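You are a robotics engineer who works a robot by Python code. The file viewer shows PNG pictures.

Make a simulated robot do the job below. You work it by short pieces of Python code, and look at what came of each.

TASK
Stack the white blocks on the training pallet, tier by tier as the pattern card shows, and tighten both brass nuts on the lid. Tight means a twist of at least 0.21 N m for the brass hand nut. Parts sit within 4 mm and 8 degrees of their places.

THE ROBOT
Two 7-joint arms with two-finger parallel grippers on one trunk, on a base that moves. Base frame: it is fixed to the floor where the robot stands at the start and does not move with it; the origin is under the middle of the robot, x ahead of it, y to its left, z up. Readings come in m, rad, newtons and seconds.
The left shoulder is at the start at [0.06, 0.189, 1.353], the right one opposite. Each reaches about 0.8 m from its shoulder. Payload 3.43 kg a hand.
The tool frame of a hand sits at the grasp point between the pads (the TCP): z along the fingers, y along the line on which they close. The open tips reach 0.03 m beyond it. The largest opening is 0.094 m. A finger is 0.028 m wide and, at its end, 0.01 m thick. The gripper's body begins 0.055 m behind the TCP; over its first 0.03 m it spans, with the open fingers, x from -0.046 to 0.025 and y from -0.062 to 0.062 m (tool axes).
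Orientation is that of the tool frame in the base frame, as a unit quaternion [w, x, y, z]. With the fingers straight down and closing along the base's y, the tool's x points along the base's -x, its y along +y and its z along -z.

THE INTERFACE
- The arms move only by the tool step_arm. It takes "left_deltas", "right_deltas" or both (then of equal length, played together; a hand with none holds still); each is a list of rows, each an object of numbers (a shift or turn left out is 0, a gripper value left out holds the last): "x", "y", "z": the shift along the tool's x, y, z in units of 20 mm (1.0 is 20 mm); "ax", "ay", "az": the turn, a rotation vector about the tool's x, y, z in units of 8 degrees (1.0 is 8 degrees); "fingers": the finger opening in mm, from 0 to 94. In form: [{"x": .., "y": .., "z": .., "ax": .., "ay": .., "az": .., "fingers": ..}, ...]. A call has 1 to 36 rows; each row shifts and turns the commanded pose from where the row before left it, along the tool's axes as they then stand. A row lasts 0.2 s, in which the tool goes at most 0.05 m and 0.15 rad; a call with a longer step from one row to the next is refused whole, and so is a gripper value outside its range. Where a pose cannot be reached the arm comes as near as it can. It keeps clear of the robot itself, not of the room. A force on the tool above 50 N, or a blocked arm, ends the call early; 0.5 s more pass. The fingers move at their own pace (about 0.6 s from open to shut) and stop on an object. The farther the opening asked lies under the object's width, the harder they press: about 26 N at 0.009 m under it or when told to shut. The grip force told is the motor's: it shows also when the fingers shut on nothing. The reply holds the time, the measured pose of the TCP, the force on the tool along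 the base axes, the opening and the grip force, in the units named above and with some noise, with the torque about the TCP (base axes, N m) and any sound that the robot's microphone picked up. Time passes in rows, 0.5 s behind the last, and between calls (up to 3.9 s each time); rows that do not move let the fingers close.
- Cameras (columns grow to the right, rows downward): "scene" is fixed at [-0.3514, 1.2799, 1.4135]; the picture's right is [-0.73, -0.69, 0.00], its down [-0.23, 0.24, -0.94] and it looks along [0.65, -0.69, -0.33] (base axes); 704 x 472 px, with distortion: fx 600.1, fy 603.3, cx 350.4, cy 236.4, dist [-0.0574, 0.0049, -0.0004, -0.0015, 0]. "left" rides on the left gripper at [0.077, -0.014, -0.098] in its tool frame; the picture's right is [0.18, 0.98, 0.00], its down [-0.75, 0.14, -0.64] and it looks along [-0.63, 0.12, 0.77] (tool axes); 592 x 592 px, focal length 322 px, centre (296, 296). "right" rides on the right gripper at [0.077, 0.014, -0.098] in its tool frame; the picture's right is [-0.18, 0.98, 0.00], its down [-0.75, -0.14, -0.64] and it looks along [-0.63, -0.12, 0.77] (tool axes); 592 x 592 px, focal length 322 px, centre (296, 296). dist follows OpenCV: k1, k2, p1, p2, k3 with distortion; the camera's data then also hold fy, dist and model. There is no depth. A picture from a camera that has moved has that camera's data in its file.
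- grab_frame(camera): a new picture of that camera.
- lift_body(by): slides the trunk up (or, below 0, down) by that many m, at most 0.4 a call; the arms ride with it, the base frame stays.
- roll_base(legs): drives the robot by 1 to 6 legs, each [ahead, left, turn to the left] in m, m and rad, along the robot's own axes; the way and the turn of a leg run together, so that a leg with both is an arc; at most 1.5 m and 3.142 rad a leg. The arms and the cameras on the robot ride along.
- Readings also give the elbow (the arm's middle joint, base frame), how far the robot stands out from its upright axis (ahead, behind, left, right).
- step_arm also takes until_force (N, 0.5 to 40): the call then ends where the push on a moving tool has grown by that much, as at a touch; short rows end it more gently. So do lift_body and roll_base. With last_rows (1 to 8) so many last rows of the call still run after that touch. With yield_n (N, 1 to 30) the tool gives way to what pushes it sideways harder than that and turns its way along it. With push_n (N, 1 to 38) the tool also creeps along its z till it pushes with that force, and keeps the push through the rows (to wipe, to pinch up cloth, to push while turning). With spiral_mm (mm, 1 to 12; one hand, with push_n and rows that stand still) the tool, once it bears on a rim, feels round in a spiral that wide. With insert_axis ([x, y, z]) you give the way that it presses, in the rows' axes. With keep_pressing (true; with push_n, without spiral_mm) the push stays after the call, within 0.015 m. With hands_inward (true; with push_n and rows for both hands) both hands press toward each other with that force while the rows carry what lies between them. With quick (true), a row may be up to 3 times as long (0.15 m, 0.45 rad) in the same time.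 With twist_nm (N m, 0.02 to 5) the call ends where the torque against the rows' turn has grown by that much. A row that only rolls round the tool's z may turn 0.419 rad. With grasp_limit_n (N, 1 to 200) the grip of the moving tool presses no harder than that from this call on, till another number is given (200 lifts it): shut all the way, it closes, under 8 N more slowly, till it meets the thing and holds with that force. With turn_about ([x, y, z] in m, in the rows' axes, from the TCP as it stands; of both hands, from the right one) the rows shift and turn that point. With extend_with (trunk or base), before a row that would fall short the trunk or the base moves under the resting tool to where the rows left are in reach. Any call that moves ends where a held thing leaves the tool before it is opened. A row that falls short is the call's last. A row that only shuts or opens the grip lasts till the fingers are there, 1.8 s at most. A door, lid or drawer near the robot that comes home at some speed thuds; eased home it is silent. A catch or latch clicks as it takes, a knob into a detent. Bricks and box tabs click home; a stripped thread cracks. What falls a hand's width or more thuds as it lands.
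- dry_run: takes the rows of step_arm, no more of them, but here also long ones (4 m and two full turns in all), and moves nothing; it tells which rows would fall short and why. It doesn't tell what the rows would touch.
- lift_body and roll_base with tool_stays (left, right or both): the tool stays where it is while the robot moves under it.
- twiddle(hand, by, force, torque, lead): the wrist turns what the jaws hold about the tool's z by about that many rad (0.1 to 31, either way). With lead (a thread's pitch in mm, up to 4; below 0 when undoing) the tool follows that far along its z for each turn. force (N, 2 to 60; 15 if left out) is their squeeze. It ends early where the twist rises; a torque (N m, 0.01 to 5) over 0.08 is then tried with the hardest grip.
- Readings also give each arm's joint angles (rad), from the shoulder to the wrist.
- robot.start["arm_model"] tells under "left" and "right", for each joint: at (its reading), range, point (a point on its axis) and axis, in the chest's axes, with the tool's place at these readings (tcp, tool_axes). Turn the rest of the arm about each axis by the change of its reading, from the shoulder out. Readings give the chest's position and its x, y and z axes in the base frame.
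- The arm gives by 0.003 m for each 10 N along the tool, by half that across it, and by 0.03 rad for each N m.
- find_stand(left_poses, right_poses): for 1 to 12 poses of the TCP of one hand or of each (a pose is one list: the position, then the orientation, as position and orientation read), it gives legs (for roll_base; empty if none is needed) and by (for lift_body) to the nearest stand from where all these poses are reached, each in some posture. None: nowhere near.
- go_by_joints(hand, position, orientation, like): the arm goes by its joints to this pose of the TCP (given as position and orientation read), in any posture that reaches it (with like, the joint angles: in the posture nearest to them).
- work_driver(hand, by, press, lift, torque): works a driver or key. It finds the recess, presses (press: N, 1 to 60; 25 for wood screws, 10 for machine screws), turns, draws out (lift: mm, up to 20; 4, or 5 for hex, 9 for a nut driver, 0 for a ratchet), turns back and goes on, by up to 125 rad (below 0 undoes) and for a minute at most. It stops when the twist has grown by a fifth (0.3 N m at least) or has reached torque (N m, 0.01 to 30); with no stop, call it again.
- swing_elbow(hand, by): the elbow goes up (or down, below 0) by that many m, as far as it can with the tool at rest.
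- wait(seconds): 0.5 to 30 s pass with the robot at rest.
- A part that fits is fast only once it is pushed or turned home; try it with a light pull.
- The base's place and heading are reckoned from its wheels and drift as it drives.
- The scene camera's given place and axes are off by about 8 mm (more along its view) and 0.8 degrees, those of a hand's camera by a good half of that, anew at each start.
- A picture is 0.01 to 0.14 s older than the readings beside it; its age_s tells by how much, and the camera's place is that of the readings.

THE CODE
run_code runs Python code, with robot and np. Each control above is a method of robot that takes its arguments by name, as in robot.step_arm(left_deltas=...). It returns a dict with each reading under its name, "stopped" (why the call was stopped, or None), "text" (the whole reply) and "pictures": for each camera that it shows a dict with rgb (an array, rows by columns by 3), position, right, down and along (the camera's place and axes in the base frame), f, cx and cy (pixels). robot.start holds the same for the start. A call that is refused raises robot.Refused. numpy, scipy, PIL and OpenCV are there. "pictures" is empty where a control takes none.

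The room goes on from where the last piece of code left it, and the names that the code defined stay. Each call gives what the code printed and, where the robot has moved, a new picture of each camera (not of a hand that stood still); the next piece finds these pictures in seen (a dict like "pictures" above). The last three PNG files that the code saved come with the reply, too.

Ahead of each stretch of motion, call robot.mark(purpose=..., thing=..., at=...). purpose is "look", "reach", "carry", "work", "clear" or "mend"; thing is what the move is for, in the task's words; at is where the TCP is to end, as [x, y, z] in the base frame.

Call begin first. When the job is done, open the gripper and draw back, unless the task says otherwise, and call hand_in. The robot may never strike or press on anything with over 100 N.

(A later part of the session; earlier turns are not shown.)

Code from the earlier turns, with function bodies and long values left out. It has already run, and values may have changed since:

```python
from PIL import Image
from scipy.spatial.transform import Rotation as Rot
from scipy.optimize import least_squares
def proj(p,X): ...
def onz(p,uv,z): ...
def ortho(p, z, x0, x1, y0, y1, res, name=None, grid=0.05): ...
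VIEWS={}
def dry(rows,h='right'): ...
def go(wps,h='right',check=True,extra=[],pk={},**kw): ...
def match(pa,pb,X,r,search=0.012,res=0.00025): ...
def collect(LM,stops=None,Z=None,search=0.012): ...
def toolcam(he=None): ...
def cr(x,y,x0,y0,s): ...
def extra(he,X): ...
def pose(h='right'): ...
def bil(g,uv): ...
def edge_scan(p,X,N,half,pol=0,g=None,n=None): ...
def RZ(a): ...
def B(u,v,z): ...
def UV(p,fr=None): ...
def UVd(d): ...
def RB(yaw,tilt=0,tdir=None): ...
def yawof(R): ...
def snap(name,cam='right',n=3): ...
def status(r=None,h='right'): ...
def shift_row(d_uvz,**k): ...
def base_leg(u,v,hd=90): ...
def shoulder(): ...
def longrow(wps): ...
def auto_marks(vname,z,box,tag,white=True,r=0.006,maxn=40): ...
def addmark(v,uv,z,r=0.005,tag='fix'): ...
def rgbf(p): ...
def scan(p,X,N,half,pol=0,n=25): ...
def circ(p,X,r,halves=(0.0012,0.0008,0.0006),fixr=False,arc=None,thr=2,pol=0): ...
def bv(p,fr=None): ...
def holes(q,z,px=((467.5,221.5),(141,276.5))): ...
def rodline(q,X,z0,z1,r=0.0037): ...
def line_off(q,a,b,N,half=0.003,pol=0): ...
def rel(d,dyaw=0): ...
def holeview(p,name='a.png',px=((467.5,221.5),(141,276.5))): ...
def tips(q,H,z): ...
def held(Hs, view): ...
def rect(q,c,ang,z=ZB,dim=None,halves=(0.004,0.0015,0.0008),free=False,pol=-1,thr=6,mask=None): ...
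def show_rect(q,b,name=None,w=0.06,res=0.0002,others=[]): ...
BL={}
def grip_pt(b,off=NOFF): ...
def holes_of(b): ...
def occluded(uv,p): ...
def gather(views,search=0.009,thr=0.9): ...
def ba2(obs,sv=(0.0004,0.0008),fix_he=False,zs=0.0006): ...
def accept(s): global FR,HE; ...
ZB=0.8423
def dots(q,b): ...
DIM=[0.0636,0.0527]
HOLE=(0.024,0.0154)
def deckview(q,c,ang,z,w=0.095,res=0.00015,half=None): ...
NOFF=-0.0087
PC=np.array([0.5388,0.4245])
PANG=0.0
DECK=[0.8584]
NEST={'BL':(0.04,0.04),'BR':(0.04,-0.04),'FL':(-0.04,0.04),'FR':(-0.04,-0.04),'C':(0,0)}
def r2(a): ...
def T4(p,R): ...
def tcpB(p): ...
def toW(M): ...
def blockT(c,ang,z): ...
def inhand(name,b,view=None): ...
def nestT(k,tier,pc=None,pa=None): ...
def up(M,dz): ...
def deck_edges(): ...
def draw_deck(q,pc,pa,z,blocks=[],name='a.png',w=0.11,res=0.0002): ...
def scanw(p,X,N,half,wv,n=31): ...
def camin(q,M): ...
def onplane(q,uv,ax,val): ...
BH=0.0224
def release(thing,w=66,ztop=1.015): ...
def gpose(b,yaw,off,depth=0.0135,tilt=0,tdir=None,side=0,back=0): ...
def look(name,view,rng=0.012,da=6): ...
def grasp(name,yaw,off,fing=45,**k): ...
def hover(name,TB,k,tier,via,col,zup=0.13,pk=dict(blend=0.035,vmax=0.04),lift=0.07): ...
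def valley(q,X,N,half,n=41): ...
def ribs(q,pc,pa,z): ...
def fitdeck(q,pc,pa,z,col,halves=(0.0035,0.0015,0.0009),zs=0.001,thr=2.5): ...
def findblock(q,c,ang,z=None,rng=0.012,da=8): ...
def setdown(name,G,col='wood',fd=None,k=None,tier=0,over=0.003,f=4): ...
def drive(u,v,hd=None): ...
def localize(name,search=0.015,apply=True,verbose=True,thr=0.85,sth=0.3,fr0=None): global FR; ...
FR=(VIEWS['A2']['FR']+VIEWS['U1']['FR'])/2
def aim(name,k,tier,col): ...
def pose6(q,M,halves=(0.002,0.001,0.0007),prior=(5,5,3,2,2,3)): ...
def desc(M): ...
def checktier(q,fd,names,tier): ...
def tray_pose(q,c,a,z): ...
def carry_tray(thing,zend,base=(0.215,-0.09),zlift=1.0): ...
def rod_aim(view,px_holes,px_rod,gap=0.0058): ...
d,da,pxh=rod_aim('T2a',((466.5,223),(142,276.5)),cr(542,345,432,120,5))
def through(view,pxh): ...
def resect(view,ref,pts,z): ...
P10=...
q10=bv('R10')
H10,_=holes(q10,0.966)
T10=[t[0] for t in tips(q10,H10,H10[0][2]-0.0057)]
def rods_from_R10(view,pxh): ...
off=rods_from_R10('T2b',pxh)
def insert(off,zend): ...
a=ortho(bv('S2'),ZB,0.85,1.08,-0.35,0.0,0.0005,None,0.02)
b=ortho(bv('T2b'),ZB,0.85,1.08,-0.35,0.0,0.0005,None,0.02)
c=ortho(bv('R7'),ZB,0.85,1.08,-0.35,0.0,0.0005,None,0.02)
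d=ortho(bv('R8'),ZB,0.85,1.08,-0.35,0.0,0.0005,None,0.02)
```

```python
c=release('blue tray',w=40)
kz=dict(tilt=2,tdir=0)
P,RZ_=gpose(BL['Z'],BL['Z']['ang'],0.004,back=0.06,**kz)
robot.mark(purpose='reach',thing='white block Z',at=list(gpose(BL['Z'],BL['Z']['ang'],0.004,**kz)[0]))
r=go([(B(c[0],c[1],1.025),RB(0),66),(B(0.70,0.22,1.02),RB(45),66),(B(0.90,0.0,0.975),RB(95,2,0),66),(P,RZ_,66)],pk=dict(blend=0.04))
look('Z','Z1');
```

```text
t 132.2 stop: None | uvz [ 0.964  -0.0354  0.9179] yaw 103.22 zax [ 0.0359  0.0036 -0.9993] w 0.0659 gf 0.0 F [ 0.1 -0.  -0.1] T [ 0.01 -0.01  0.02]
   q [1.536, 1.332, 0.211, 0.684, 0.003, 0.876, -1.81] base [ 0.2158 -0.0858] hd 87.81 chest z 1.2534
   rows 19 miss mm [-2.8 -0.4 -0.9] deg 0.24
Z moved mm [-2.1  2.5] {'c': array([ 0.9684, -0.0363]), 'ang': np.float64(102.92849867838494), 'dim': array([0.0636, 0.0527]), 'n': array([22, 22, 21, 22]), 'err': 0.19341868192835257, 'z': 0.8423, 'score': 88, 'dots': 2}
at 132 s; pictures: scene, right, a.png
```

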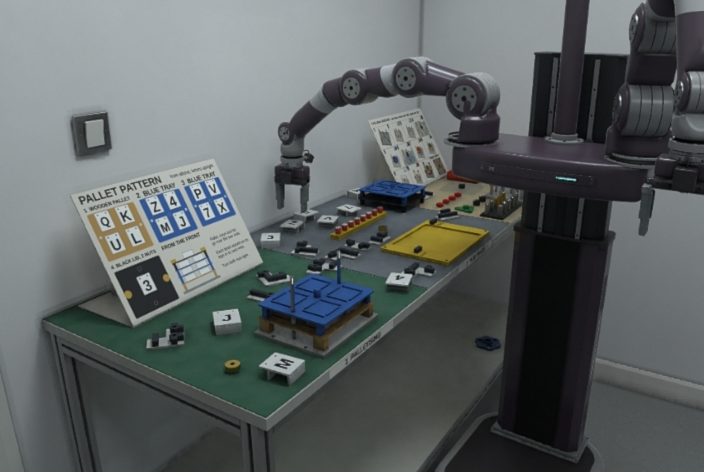

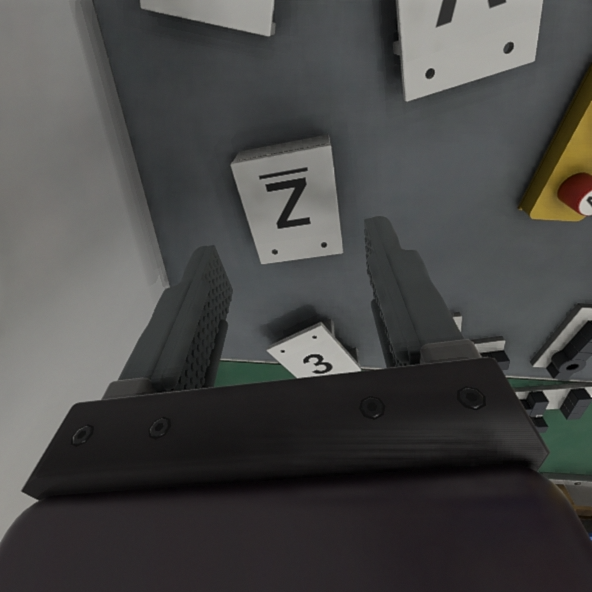

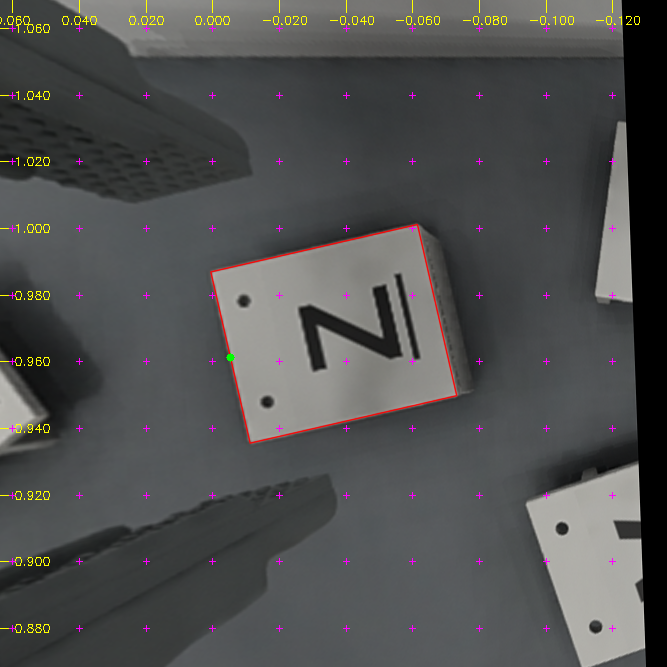

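```python
_p6=pose6
def pose6(q,M,**k):
    global DIM,HOLE
    d,h=DIM,HOLE; DIM=[d[0]*1.01,d[1]*1.01]; HOLE=(h[0]*1.01,h[1]*1.01)
    try: return _p6(q,M,**k)
    finally: DIM,HOLE=d,h
FEET=np.array([NOFF,0,-BH,1]); INH={}
def aim(name,k,tier,col,view=None,halves=(0.006,0.003,0.0015,0.0009),pc=None,z=None):
    view=view or name+'h'; snap(view); q=bv(view); Tt=tcpB(VIEWS[view])
    M,nd,n=pose6(q,Tt@INH[name],halves=(0.0025,0.0012,0.0007)); INH[name]=np.linalg.inv(Tt)@M
    fd=fitdeck(q,PC if pc is None else pc,PANG,DECK[tier] if z is None else z,col,halves=halves,zs=0.0015)
    nest=np.r_[fd[0]+r2(fd[1])@NEST[k],fd[2]]; feet=(M@FEET)[:3]
    e=Rot.from_matrix(M[:3,:3]).as_euler('xyz',degrees=True); tl=np.hypot(e[0],e[1])
    Rc=(RZ(np.radians(fd[1]))*Rot.from_matrix(M[:3,:3]).inv()) if tl>1.0 else RZ(np.radians(fd[1]-e[2]))
    C=T4(nest-Rc.apply(feet),Rc)
    print('in hand',desc(INH[name]),nd,n,'block tilt/yaw',e.round(1),'deck',fd[0],round(fd[1],2),round(fd[2],4),fd[3],'feet to go mm',((nest-feet)*1000).round(1),ribs(q,*fd[:3])); draw_deck(q,*fd[:3],res=0.00025)
    return C@Tt,fd,(nest-feet)*1000,tl
def hover(name,TB,k,tier,via,col,zup=0.13,pk=dict(blend=0.035,vmax=0.04),lift=0.07,h=0.013):
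    INH[name]=TB; G=nestT(k,tier)@np.linalg.inv(TB); p,R=pose(); c=UV(p)
    robot.mark(purpose='carry',thing='white block '+name,at=list(toW(G)[0]))
    wps=([(B(c[0],c[1],c[2]+lift),R)] if lift else [])+via+[toW(up(G,zup)),toW(up(G,h))]
    r=go(wps,pk=pk)
    if r is None: return None
    return aim(name,k,tier,col)[:2]
def setdown(name,G,col,fd,k,tier,over=0.003,f=4):
    r=go([toW(up(G,0.006)),toW(up(G,-over))],pk=dict(vmax=0.004,acc=0.5,blend=0.002),until_force=f,extra=[{}])
    Tt=T4(UV(pose()[0]),RZ(-FR[2])*pose()[1]); ft=(Tt@INH[name]@FEET)[:3]
    G2,f2,e,tl=aim(name,k,tier,col,view=name+'d',halves=(0.003,0.0015,0.0009),pc=ft[:2]-r2(fd[1])@NEST[k],z=ft[2])
    ok=abs(e[2])<1.6 and abs(e[:2]).max()<1.9 and tl<1.5; print('   seated',ok)
    return ok,G2,f2
TBZ=grasp('Z',BL['Z']['ang'],0.004,**kz)
if TBZ is not None:
    G,fd=hover('Z',TBZ,'BL',1,[(B(0.80,0.10,1.0),RB(60)),(B(0.63,0.35,1.025),RB(15))],'blue',zup=0.10,lift=0.05)
```

```text
t 135.2 stop: None | uvz [ 0.9691 -0.0301  0.8588] yaw 102.74 zax [ 0.0307  0.0021 -0.9995] w 0.0524 gf 7.5 F [ 0.5 -0.6  0.6] T [ 0.01  0.01 -0.02]
   q [1.527, 1.648, 0.026, 0.506, 0.0, 0.932, -1.791] base [ 0.2158 -0.0858] hd 87.81 chest z 1.2534
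    ['right_mean force: [-0.01, 0.04, 0.36]']
   rows 8 miss mm [ 2.2  2.3 -0. ] deg 0.33
in hand [ 0.0065 -0.0001  0.0165] [22 13 22 19] 79 turned -0.9
t 140.6 stop: None | uvz [0.5917 0.4626 0.9361] yaw 0.64 zax [-0.0009 -0.0387 -0.9992] w 0.0524 gf 7.4 F [0.1 0.1 0. ] T [-0.01  0.    0.01]
   q [0.311, 1.204, 0.241, 0.855, -0.016, 0.874, 1.216] base [ 0.2158 -0.0857] hd 87.81 chest z 1.2532
   rows 22 miss mm [-2.4 -2.6 -3.3] deg 0.52
in hand (array([ 5.8, -0.3, 17.4]), array([-178.14,    0.1 , -179.39])) 2 98 block tilt/yaw [-0.4 -0.   0. ] deck [0.5389 0.4259] -0.15 0.8887 {'back': 10, 'front': 0, 'left': 23, 'right': 17} feet to go mm [ 1.8  4.4 -7.6] {'u+a': (np.float64(-0.2), 9), 'u+b': (np.float64(-0.1), 28), 'v-a': (np.float64(-0.3), 37), 'v-b': (np.float64(-0.4), 56)}
at 141 s; pictures: scene, right, a.png
```

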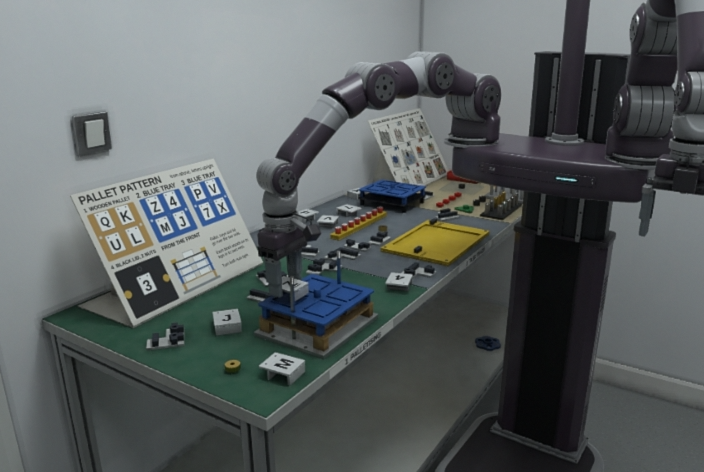

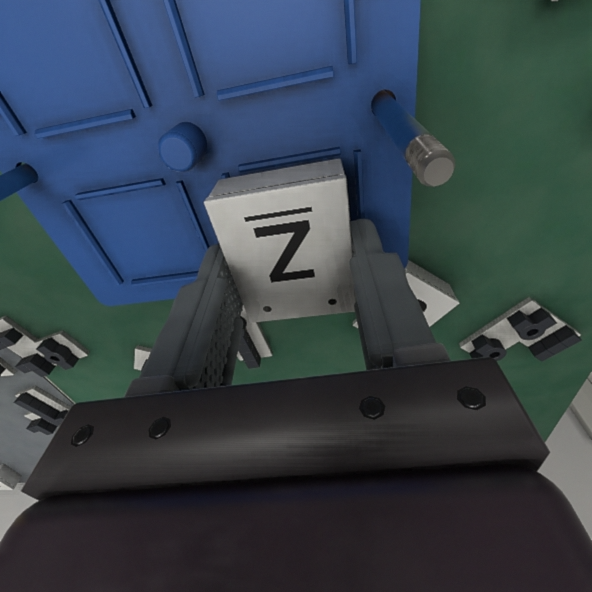

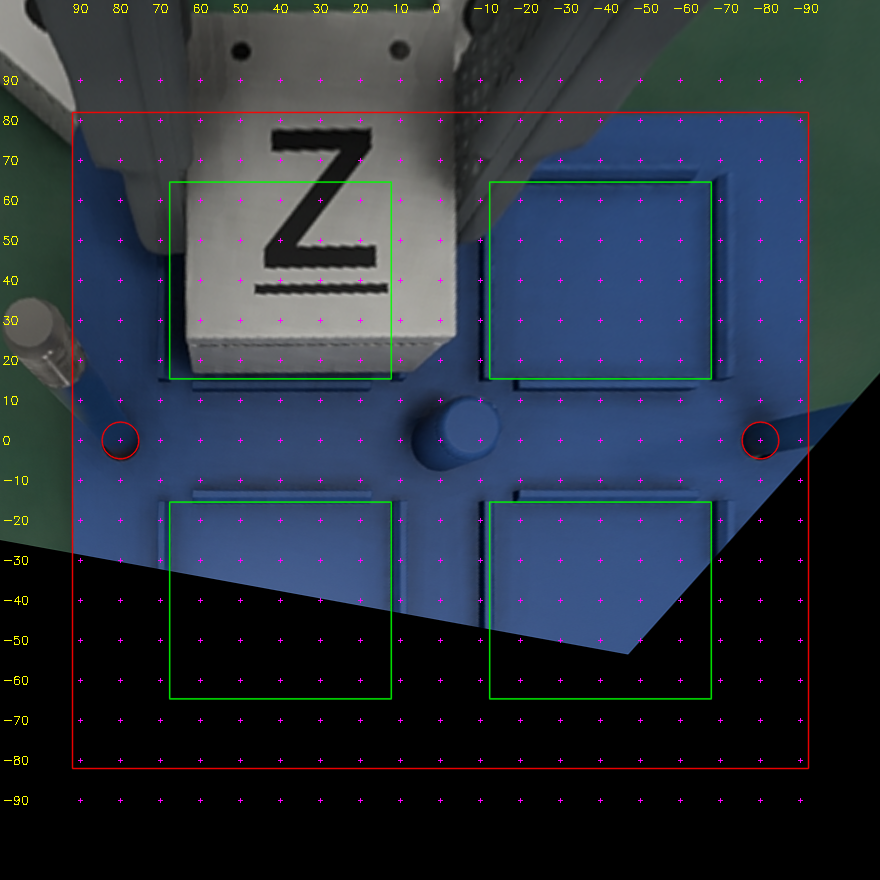

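```python
DECK[1]=0.888
ok,G2,f2=setdown('Z',G,'blue',fd,'BL',1)
if ok:
    c=release('white block Z'); R=pose()[1]
    P,R4_=gpose(BL['4'],BL['4']['ang'],0.004,back=0.06)
    robot.mark(purpose='reach',thing='white block 4',at=list(gpose(BL['4'],BL['4']['ang'],0.004)[0]))
    r=go([(B(c[0],c[1],1.025),R),(B(0.52,0.22,1.02),RB(80),66),(P,R4_,66)],pk=dict(blend=0.035))
    look('4','41')
```

```text
t 142.4 stop: stopped in row 6 (right hand): the force on the tool changed by as much as was asked; the commanded pose now lies on the row's line, as far along as the tool got | uvz [0.5951 0.4675 0.9276] yaw 0.68 zax [-0.0009 -0.0368 -0.9993] w 0.0524 gf 7.0 F [0.1 0.2 0.3] T [ 0.02 -0.    0.  ]
   q [0.312, 1.253, 0.22, 0.81, -0.014, 0.89, 1.215] base [ 0.2158 -0.0857] hd 87.81 chest z 1.2531
    ["stopped in row 6 (right hand): the force on the tool changed by as much as was asked; the commanded pose now lies on the row's line, as far along as the tool got"]
   rows 6 miss mm [1.7 0.6 2.1] deg 0.25
in hand (array([ 5.9, -0.4, 17.3]), array([-178.  ,   -0.11, -179.53])) 2 104 block tilt/yaw [-0.1  0.2  0.2] deck [0.5399 0.4268] -0.08 0.888 {'back': 12, 'front': 0, 'left': 20, 'right': 16} feet to go mm [-0.6  0.4  0. ] {'u+a': (np.float64(-0.1), 17), 'u+b': (np.float64(-0.1), 28), 'v-a': (np.float64(-0.4), 43), 'v-b': (np.float64(-0.4), 58)}
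   seated True
t 147.0 stop: None | uvz [0.4883 0.1651 0.9183] yaw 107.02 zax [ 0.0009  0.0001 -1.    ] w 0.0658 gf 0.0 F [-0.9  0.6  0.7] T [-0.02  0.    0.03]
   q [0.354, 0.436, 0.949, 1.943, -0.003, -0.187, -0.688] base [ 0.2158 -0.0858] hd 87.81 chest z 1.2567
   rows 18 miss mm [-1.8  2.  -0.5] deg 0.19
4 moved mm [-1.3  3.4] {'c': array([0.49  , 0.1627]), 'ang': np.float64(106.99084573665026), 'dim': array([0.0636, 0.0527]), 'n': array([22, 22, 22, 22]), 'err': 0.09935304669068357, 'z': 0.8423, 'score': 88, 'dots': 2}
at 147 s; pictures: scene, right, a.png
```

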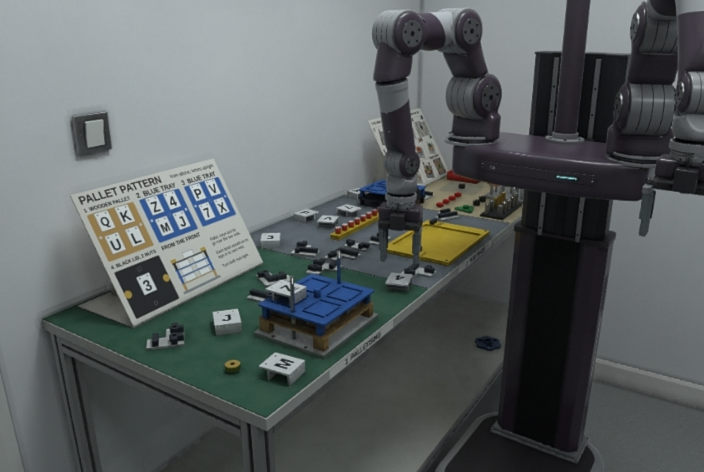

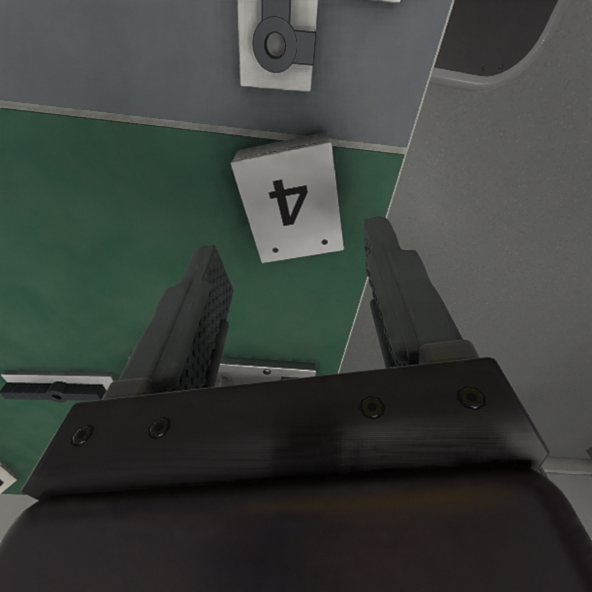

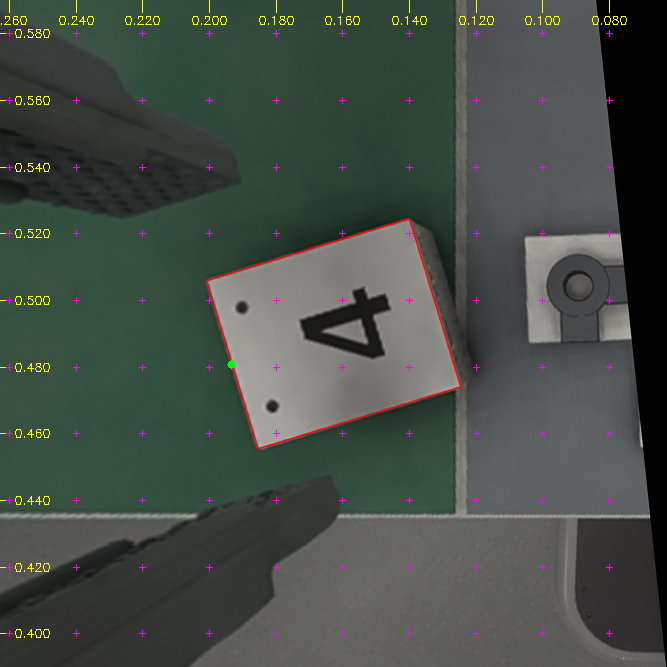

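```python
localize('41')
BL['4']=findblock(bv('41'),BL['4']['c'],107)
TB4=grasp('4',BL['4']['ang'],0.004)
if TB4 is not None:
    G,fd=hover('4',TB4,'BR',1,[(B(0.56,0.26,1.022),RB(45))],'blue',zup=0.10,lift=0.06,h=0.015,pk=dict(blend=0.03,vmax=0.04))
```

```text
loc 41 n 7 / 8 rms mm 0.98 dth -0.10 shift mm [-1.4  3.3] span [0.06 0.08]
t 150.0 stop: None | uvz [0.4931 0.1633 0.8587] yaw 107.16 zax [ 0.0001  0.0035 -1.    ] w 0.0529 gf 7.4 F [ 0.1 -0.5  1.8] T [ 0.03 -0.02 -0.05]
   q [0.356, 0.658, 1.005, 1.745, -0.007, -0.271, -0.686] base [ 0.2176 -0.0895] hd 87.91 chest z 1.2567
    ['right_mean force: [0.05, 0.04, 0.29]']
   rows 8 miss mm [ 3.   0.1 -0.1] deg 0.21
in hand [ 0.0026 -0.0004  0.0164] [22 12 11 22] 82 turned 0.1
t 154.3 stop: None | uvz [0.5901 0.3827 0.941 ] yaw 0.14 zax [-0.0003  0.0001 -1.    ] w 0.0529 gf 7.3 F [-0.3  0.8 -0.8] T [-0.01 -0.01 -0.01]
   q [0.368, 0.885, 0.41, 1.306, 0.0, 0.539, 1.159] base [ 0.2176 -0.0895] hd 87.91 chest z 1.2516
   rows 19 miss mm [ 0.  -2.2 -0.8] deg 0.26
in hand (array([ 2.7, -0.3, 16.5]), array([-179.8 ,   -0.29, -180.  ])) 2 100 block tilt/yaw [0.2 0.3 0.1] deck [0.54   0.4246] 0.04 0.8874 {'back': 1, 'front': 0, 'left': 11, 'right': 24} feet to go mm [  1.4   2.3 -14.7] {'u+a': (np.float64(0.0), 22), 'u+b': (np.float64(0.1), 18), 'v+a': (np.float64(0.3), 10)}
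at 154 s; pictures: scene, right, a.png
```

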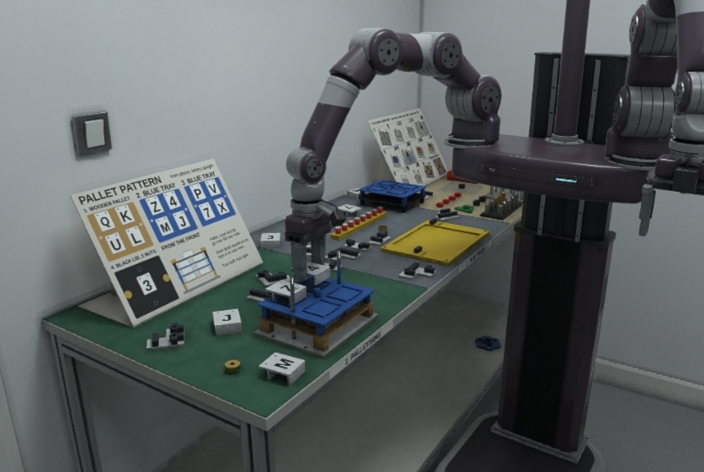

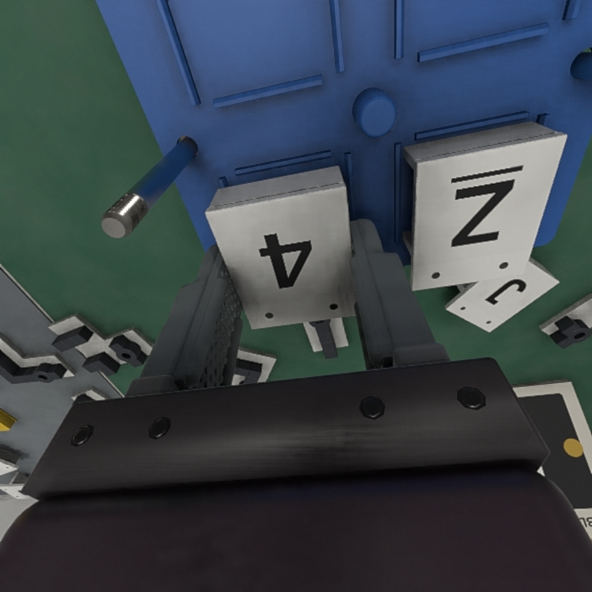

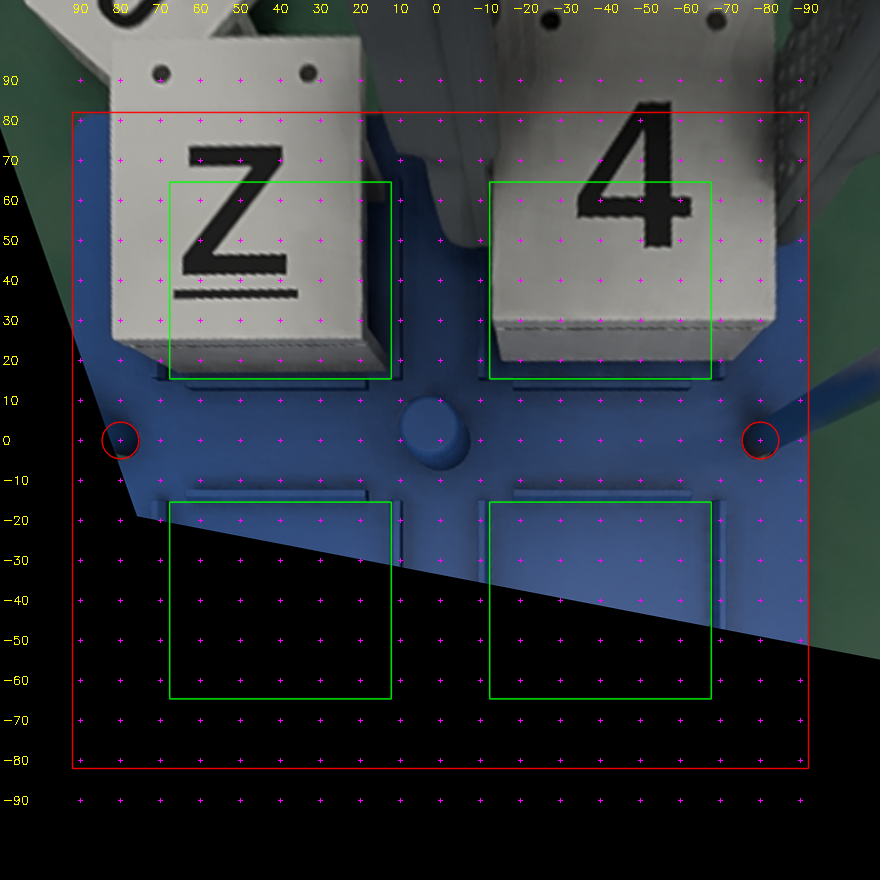

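```python
ok,G2,f2=setdown('4',G,'blue',fd,'BR',1)
if ok:
    c=release('white block 4'); R=pose()[1]
    r=go([(B(c[0],c[1],1.0),R),(B(0.55,0.40,1.025),RB(2))],pk=dict(blend=0.025))
    robot.mark(purpose='reach',thing='white block M',at=list(gpose(BL['M'],BL['M']['ang'],0.003)[0]))
    r=drive(0.213,0.10)
    snap('A4'); localize('A4')
    P,RM=gpose(BL['M'],4,0.003,back=0.06)
    if not r['stopped']:
        r=go([(B(0.495,0.606,0.98),RM),(P,RM)],pk=dict(blend=0.03))
        look('M','M1')
```

```text
t 156.1 stop: stopped in row 7 (right hand): the force on the tool changed by as much as was asked; the commanded pose now lies on the row's line, as far along as the tool got | uvz [0.5913 0.3847 0.9268] yaw 0.16 zax [ 0.0002 -0.0001 -1.    ] w 0.0529 gf 7.9 F [-0.1 -0.3  0.1] T [ 0.03 -0.03  0.01]
   q [0.368, 0.934, 0.407, 1.267, 0.0, 0.531, 1.161] base [ 0.2176 -0.0894] hd 87.91 chest z 1.2515
    ["stopped in row 7 (right hand): the force on the tool changed by as much as was asked; the commanded pose now lies on the row's line, as far along as the tool got"]
   rows 7 miss mm [-0.2 -0.2  3.5] deg 0.12
in hand (array([ 2.7, -0.3, 16.6]), array([-179.88,   -0.28,  179.98])) 2 101 block tilt/yaw [0.1 0.3 0.2] deck [0.5403 0.4237] 0.05 0.888 {'back': 1, 'front': 0, 'left': 6, 'right': 26} feet to go mm [ 0.5 -0.6  0.2] {'u+a': (np.float64(-0.3), 14), 'u+b': (np.float64(-0.3), 10), 'v+a': (np.float64(0.3), 13)}
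   seated True
t 158.2 stop: None | uvz [0.5508 0.4006 1.0271] yaw 1.86 zax [ 0.0016  0.0043 -1.    ] w 0.0662 gf 0.0 F [-0.3 -0.  -0.4] T [0.01 0.01 0.01]
   q [0.274, 0.702, 0.365, 1.388, 0.003, 0.682, 1.222] base [ 0.2176 -0.0894] hd 87.91 chest z 1.2515
   rows 5 miss mm [0.8 0.6 2.1] deg 0.30
t 160.3 stop: None | uvz [0.547  0.5941 1.0255] yaw 2.01 zax [-0.0004  0.0009 -1.    ] w 0.0662 gf 0.2 F [0.  0.  0.2] T [-0.02 -0.02 -0.01]
   q [0.274, 0.703, 0.365, 1.384, 0.005, 0.684, 1.22] base [0.2178 0.1008] hd 87.91 chest z 1.2514
loc A4 n 14 / 15 rms mm 1.51 dth 0.22 shift mm [2.4 2.9] span [0.18 0.45]
t 161.7 stop: None | uvz [0.4876 0.6027 0.9193] yaw 3.79 zax [-0.0048 -0.0016 -1.    ] w 0.0662 gf 0.0 F [-0.4 -0.  -0.7] T [0.   0.01 0.03]
   q [0.145, 0.948, 0.417, 1.253, 0.01, 0.522, 1.309] base [0.2142 0.0997] hd 87.69 chest z 1.2521
   rows 5 miss mm [-1.3 -2.9  0.5] deg 0.36
M moved mm [ 0.8 -0.9] {'c': array([0.4867, 0.6043]), 'ang': np.float64(6.2725601293081015), 'dim': array([0.0636, 0.0527]), 'n': array([22, 22, 22, 22]), 'err': 0.048829405248043536, 'z': 0.8423, 'score': 88, 'dots': 2}
at 162 s; pictures: scene, right, left, a.png
```

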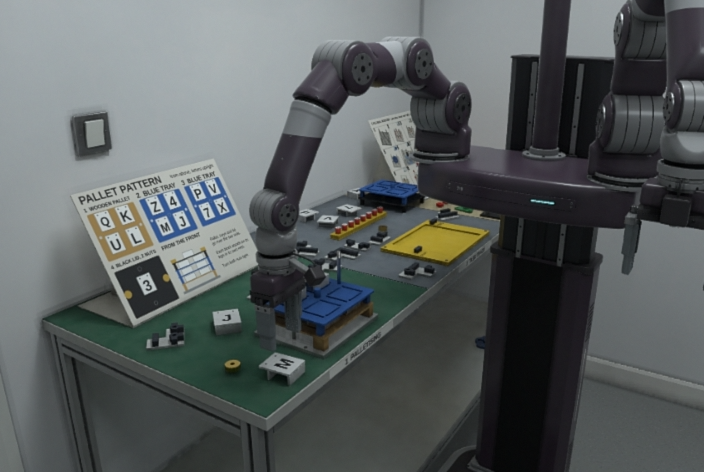

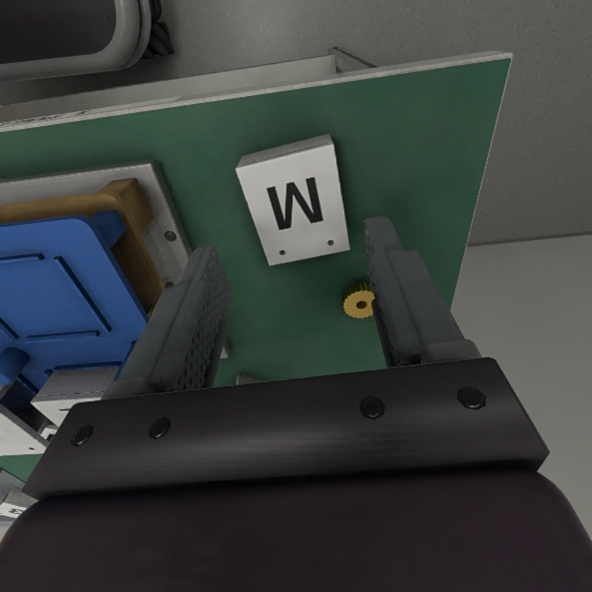

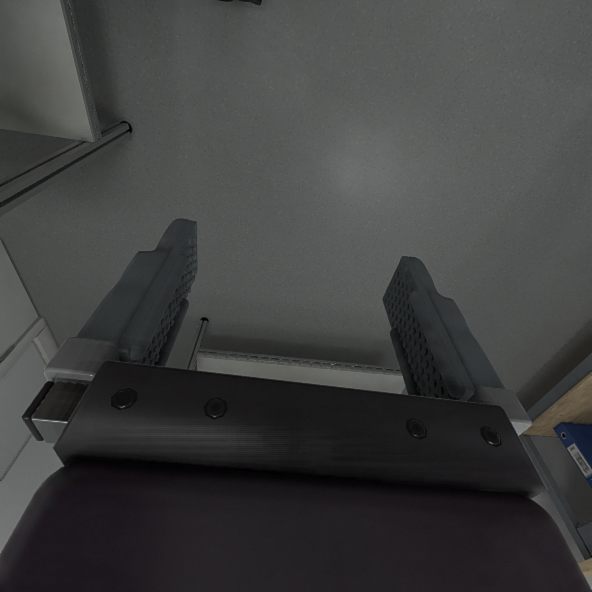

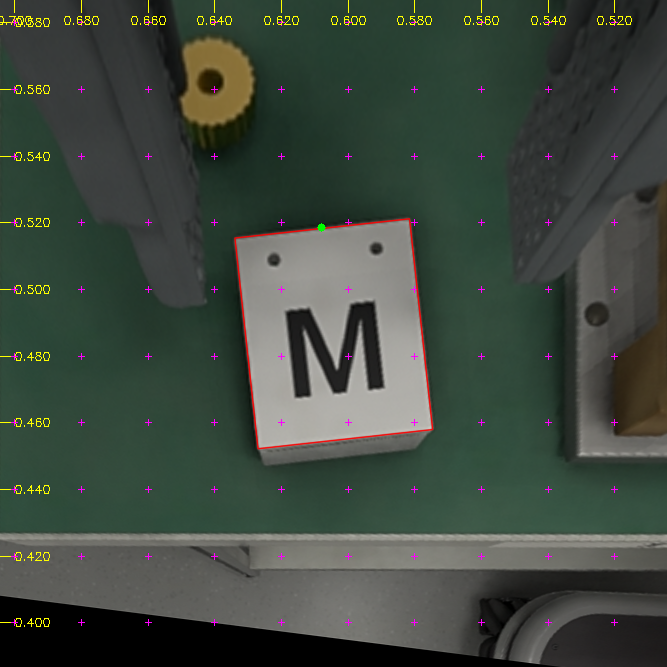

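```python
TBM=grasp('M',BL['M']['ang'],0.003)
if TBM is not None:
    c=UV(pose()[0])
    G,fd=hover('M',TBM,'FL',1,[(B(c[0],c[1]-0.005,1.025),RB(3))],'blue',zup=0.10,lift=0,h=0.015,pk=dict(blend=0.03,vmax=0.04))
```

```text
t 164.9 stop: None | uvz [0.4912 0.6053 0.86  ] yaw 6.66 zax [ 0.0026 -0.0012 -1.    ] w 0.0527 gf 7.8 F [-0.8  0.6  0.4] T [ 0.03  0.04 -0.02]
   q [0.147, 1.129, 0.41, 1.122, -0.003, 0.476, 1.269] base [0.2142 0.0997] hd 87.69 chest z 1.252
    ['right_mean force: [0.12, -0.06, 0.1]']
   rows 8 miss mm [1.6 0.7 1.2] deg 0.42
in hand [ 0.0018 -0.0004  0.0177] [ 5 11 22 22] 80 turned 0.3
t 167.7 stop: None | uvz [0.5087 0.4647 0.9404] yaw -0.26 zax [ 0.0033  0.0018 -1.    ] w 0.0527 gf 7.6 F [ 0.1  0.6 -0.2] T [-0.   -0.01  0.03]
   q [0.283, 0.555, 0.681, 1.724, -0.012, 0.176, 1.262] base [0.2142 0.0997] hd 87.69 chest z 1.2521
   rows 12 miss mm [-0.5 -0.2 -2.8] deg 0.41
in hand (array([ 1.8, -0.3, 18. ]), array([-180.  ,   -0.02, -179.89])) 2 103 block tilt/yaw [ 0.1 -0.2 -0.4] deck [0.5386 0.4233] -0.12 0.8873 {'back': 0, 'front': 42, 'left': 17, 'right': 29} feet to go mm [  0.4  -1.1 -12.7] {'v-a': (np.float64(-0.2), 9), 'v-b': (np.float64(-0.5), 43)}
at 168 s; pictures: scene, right, a.png
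```

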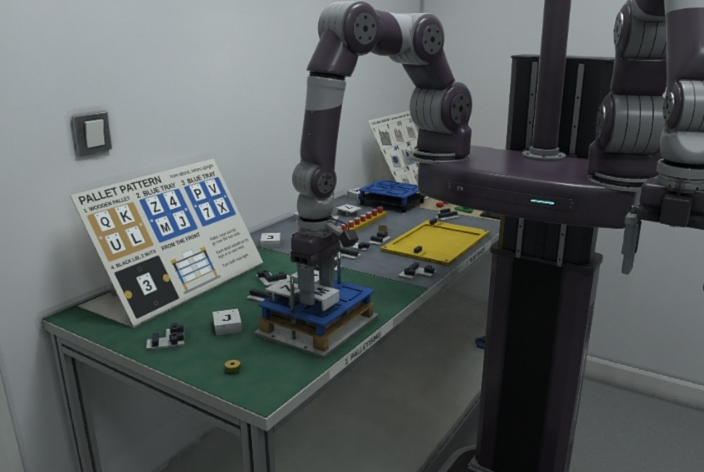

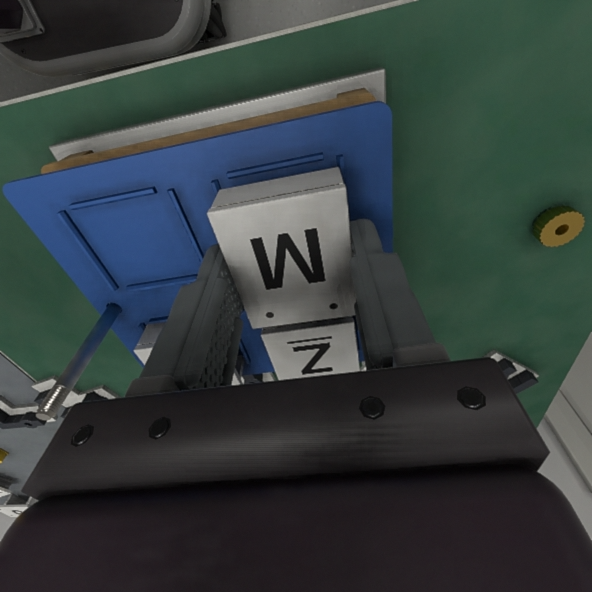

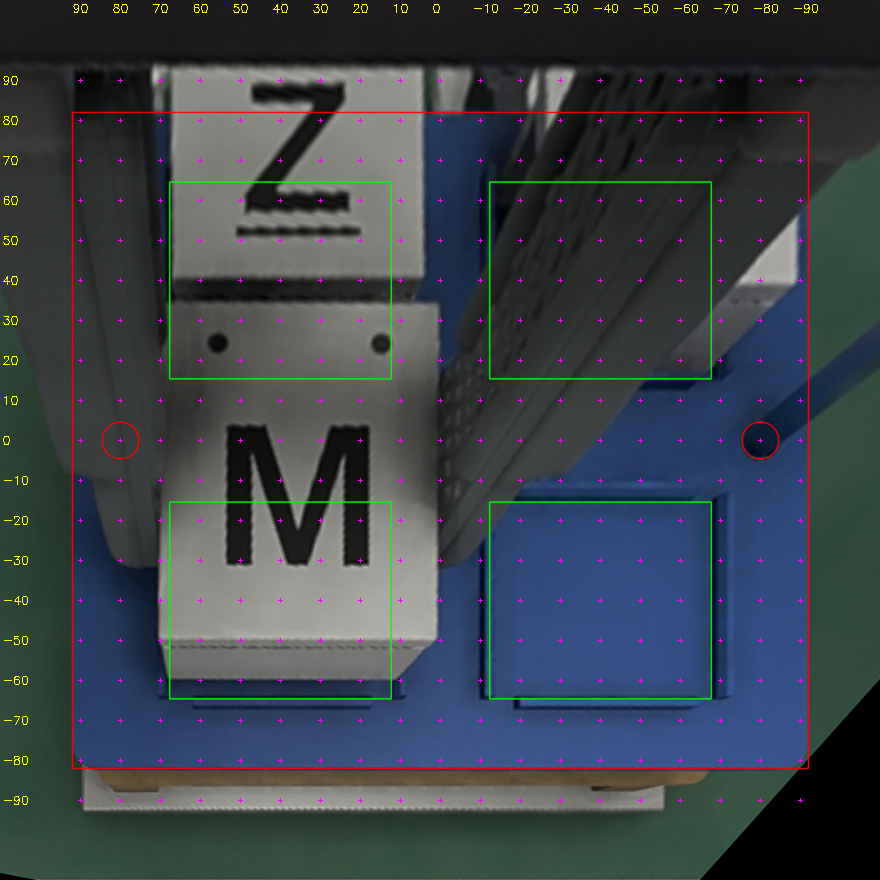

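```python
ok,G2,f2=setdown('M',G,'blue',fd,'FL',1)
if ok:
    c=release('white block M',w=64); R=pose()[1]
    P,RJ=gpose(BL['J'],BL['J']['ang'],0.003,back=0.06)
    robot.mark(purpose='reach',thing='white block J',at=list(gpose(BL['J'],BL['J']['ang'],0.003)[0]))
    r=go([(B(c[0],c[1],1.025),R),(B(0.70,0.52,1.02),RJ,66),(P,RJ,66)],pk=dict(blend=0.035))
    look('J','J1')
```

```text
t 169.3 stop: stopped in row 6 (right hand): the force on the tool changed by as much as was asked; the commanded pose now lies on the row's line, as far along as the tool got | uvz [0.51   0.464  0.9277] yaw 0.38 zax [ 0.0046  0.0014 -1.    ] w 0.0527 gf 7.4 F [-0.2  0.5 -0.1] T [ 0.02  0.01 -0.01]
   q [0.281, 0.588, 0.691, 1.703, -0.017, 0.154, 1.258] base [0.2142 0.0997] hd 87.69 chest z 1.252
    ["stopped in row 6 (right hand): the force on the tool changed by as much as was asked; the commanded pose now lies on the row's line, as far along as the tool got"]
   rows 6 miss mm [0.9 0.3 3. ] deg 0.40
in hand (array([ 1.8, -0.3, 18. ]), array([ 179.95,    0.02, -179.91])) 2 105 block tilt/yaw [ 0.  -0.3  0.3] deck [0.54   0.4233] 0.02 0.8874 {'back': 0, 'front': 41, 'left': 15, 'right': 24} feet to go mm [ 0.4 -0.3  0.1] {'v-a': (np.float64(-0.1), 7), 'v-b': (np.float64(-0.4), 43)}
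   seated True
t 172.8 stop: None | uvz [0.6999 0.5258 0.921 ] yaw -40.93 zax [-0.0042  0.0009 -1.    ] w 0.0656 gf 0.0 F [-0.4 -0.1  0.4] T [-0.02  0.04 -0.01]
   q [0.63, 0.993, 0.398, 1.166, 0.01, 0.585, 1.602] base [0.2142 0.0997] hd 87.69 chest z 1.2509
   rows 12 miss mm [-1.1  1.2  2.2] deg 0.29
J moved mm [ 1.  -1.3] {'c': array([0.6998, 0.5252]), 'ang': np.float64(-41.30678799279437), 'dim': array([0.0636, 0.0527]), 'n': array([17, 22, 22, 22]), 'err': 0.25382064464930004, 'z': 0.8423, 'score': 88, 'dots': 2}
at 173 s; pictures: scene, right, a.png
```

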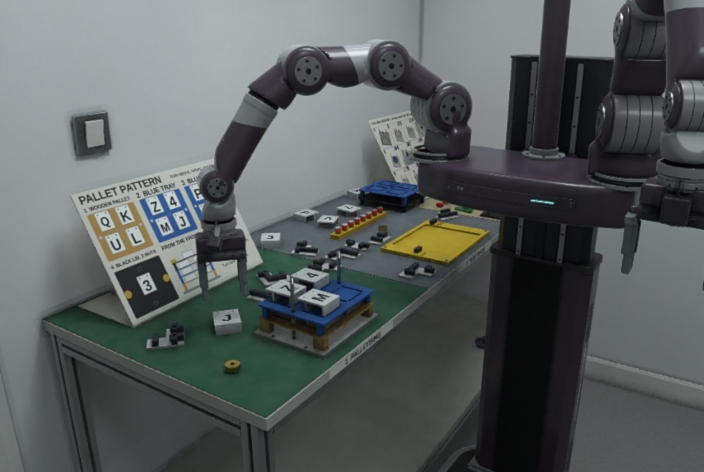

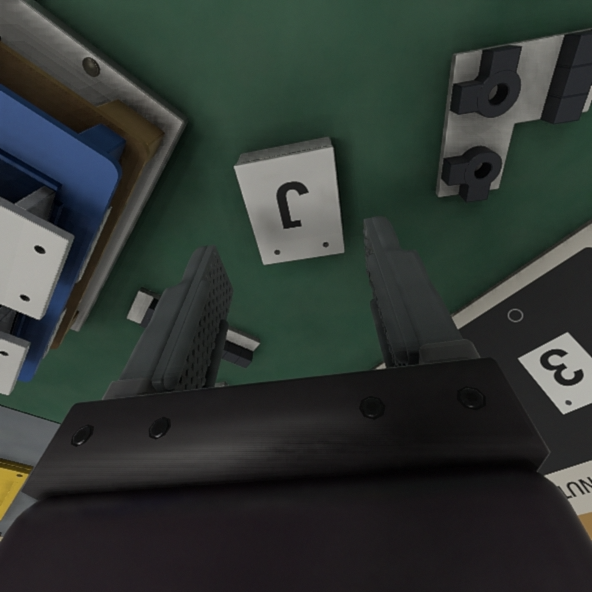

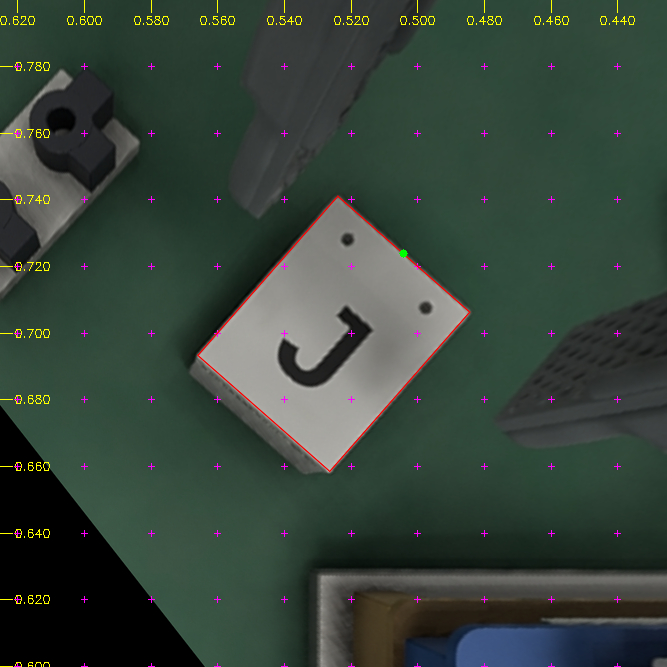

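```python
for uv in [(498,92),(483,169)]: addmark('J1',uv,0.8368,0.006)
TBJ=grasp('J',BL['J']['ang'],0.003)
if TBJ is not None:
    c=UV(pose()[0])
    G,fd=hover('J',TBJ,'FR',1,[(B(c[0]-0.005,c[1]-0.005,1.025),RB(-35))],'blue',zup=0.10,lift=0,h=0.015,pk=dict(blend=0.035,vmax=0.04))
```

```text
t 175.4 stop: None | uvz [0.7022 0.5227 0.857 ] yaw -41.35 zax [-0.0006 -0.0037 -1.    ] w 0.0526 gf 7.3 F [ 0.3 -0.7 -0.2] T [ 0.06 -0.01 -0.01]
   q [0.637, 1.18, 0.387, 1.037, -0.002, 0.536, 1.613] base [0.2142 0.0997] hd 87.69 chest z 1.2508
    ['right_mean force: [-0.08, 0.04, -0.13]']
   rows 8 miss mm [ 0.2 -0.5 -1.8] deg 0.22
in hand [ 0.0055 -0.0003  0.0147] [22 15 22 18] 80 turned 0.1
t 178.6 stop: None | uvz [0.5132 0.3842 0.9389] yaw -0.07 zax [ 0.0035  0.0011 -1.    ] w 0.0526 gf 7.7 F [ 1.  -0.  -1.1] T [-0.03 -0.    0.  ]
   q [0.398, 0.344, 0.925, 1.857, -0.164, 0.014, 1.293] base [0.2142 0.0997] hd 87.69 chest z 1.2509
   rows 14 miss mm [ 0.2 -0.6 -1.3] deg 0.26
in hand (array([ 5.1, -0.3, 15.5]), array([179.99,  -0.15, 179.94])) 2 104 block tilt/yaw [ 0.1 -0.  -0. ] deck [0.5391 0.4246] -0.11 0.8871 {'back': 1, 'front': 41, 'left': 28, 'right': 20} feet to go mm [ -0.6   0.7 -13.9] {'v+b': (np.float64(0.2), 12)}
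at 179 s; pictures: scene, right, a.png
```

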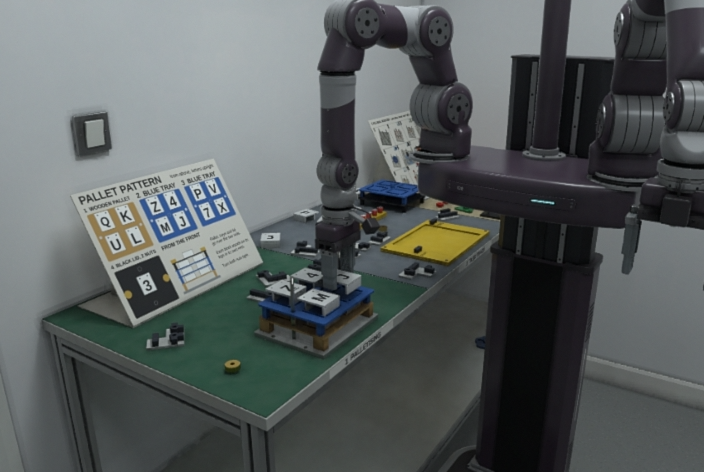

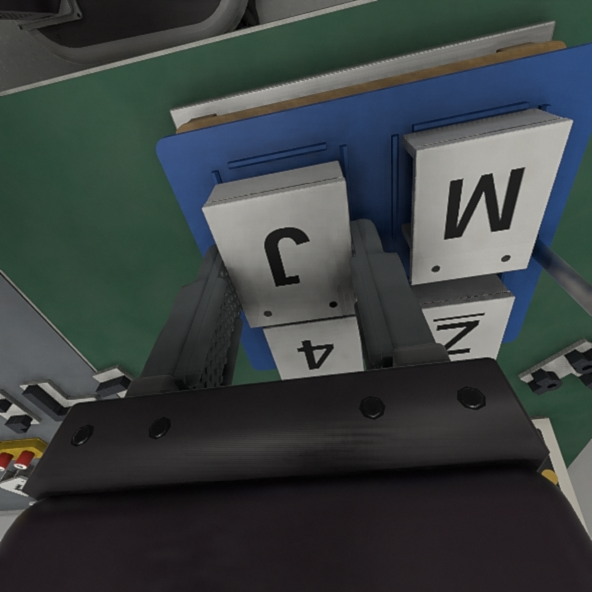

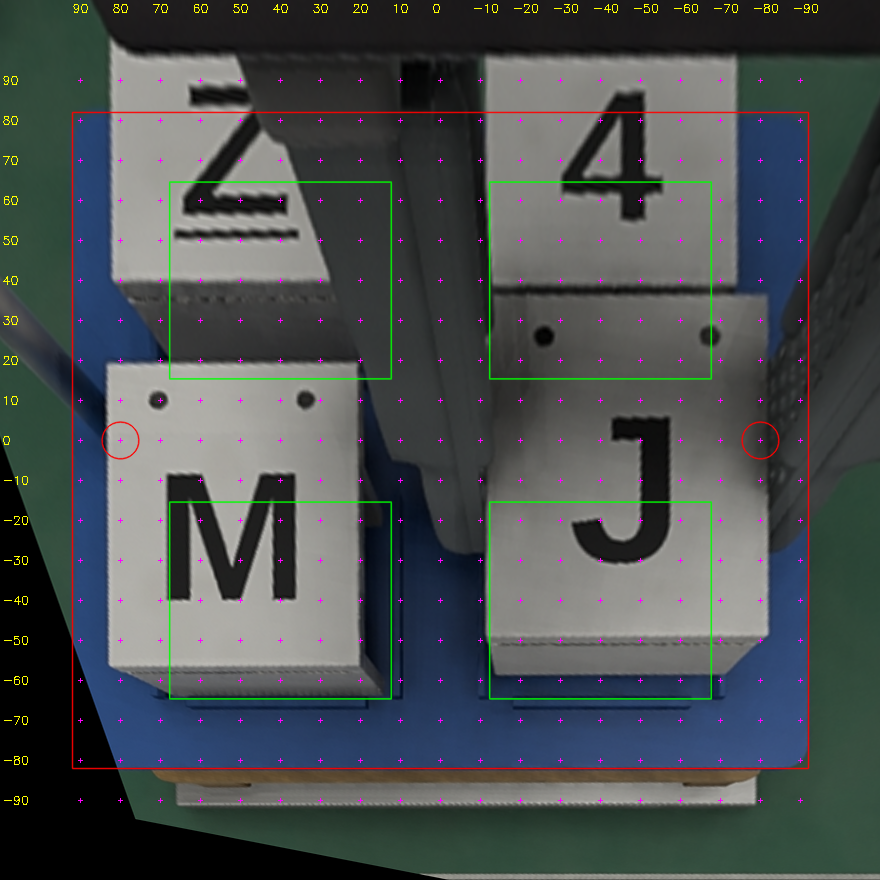

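```python
ok,G2,f2=setdown('J',G,'blue',fd,'FR',1)
if ok:
    c=release('white block J',w=64); R=pose()[1]
    r=go([(B(c[0],c[1],1.0),R),(B(0.575,0.385,1.035),RB(-30),40)],pk=dict(blend=0.025))
    snap('T2'); q=bv('T2'); fd=fitdeck(q,PC,PANG,DECK[1],'blue',halves=(0.006,0.003,0.0015,0.0009)); print(fd)
    draw_deck(q,*fd[:3],res=0.00025); checktier(q,fd,{'Z':'BL','4':'BR','M':'FL','J':'FR'},1)
```

```text
t 180.4 stop: stopped in row 7 (right hand): the force on the tool changed by as much as was asked; the commanded pose now lies on the row's line, as far along as the tool got | uvz [0.512  0.3851 0.9257] yaw -0.06 zax [ 0.0036  0.0015 -1.    ] w 0.0526 gf 7.1 F [-0.4  0.3 -0.3] T [0.   0.   0.04]
   q [0.393, 0.333, 1.025, 1.765, -0.171, 0.014, 1.307] base [0.2142 0.0997] hd 87.69 chest z 1.2508
    ["stopped in row 7 (right hand): the force on the tool changed by as much as was asked; the commanded pose now lies on the row's line, as far along as the tool got"]
   rows 7 miss mm [-0.7  0.2  3.7] deg 0.11
in hand (array([ 5.1, -0.3, 15.3]), array([-179.99,   -0.22,  179.92])) 2 105 block tilt/yaw [0.1 0.  0. ] deck [0.5385 0.4237] -0.1 0.8881 {'back': 0, 'front': 39, 'left': 22, 'right': 17} feet to go mm [ 0.1 -1.   0.1] {'v+b': (np.float64(0.4), 16)}
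   seated True
t 183.1 stop: None | uvz [0.5759 0.3842 1.0332] yaw -30.01 zax [-0.0053  0.0016 -1.    ] w 0.0399 gf 0.1 F [-0.9  0.7 -0.4] T [ 0.    0.02 -0.02]
   q [0.6, 0.202, 0.642, 1.997, 0.017, 0.302, 1.436] base [0.2142 0.0997] hd 87.69 chest z 1.2531
   rows 8 miss mm [ 0.9 -0.8 -1.8] deg 0.32
(array([0.5388, 0.4238]), np.float64(-0.15552275540807725), np.float64(0.886993891182534), {'back': 13, 'front': 13, 'left': 12, 'right': 36})
Z BL off [ 0.4 -0.4 -0.4] [ 0.36 -0.05  0.53] dots 2 pts 120
4 BR off [-0.3  0.2 -0.9] [-0.36  0.33  0.09] dots 2 pts 114
M FL off [-1.3  0.3  1.1] [-0.12 -0.57  0.27] dots 1 pts 50
J FR off [-1.3  0.4 -0.9] [ 0.05 -0.22  0.13] dots 2 pts 120
at 183 s; pictures: scene, right, a.png
```

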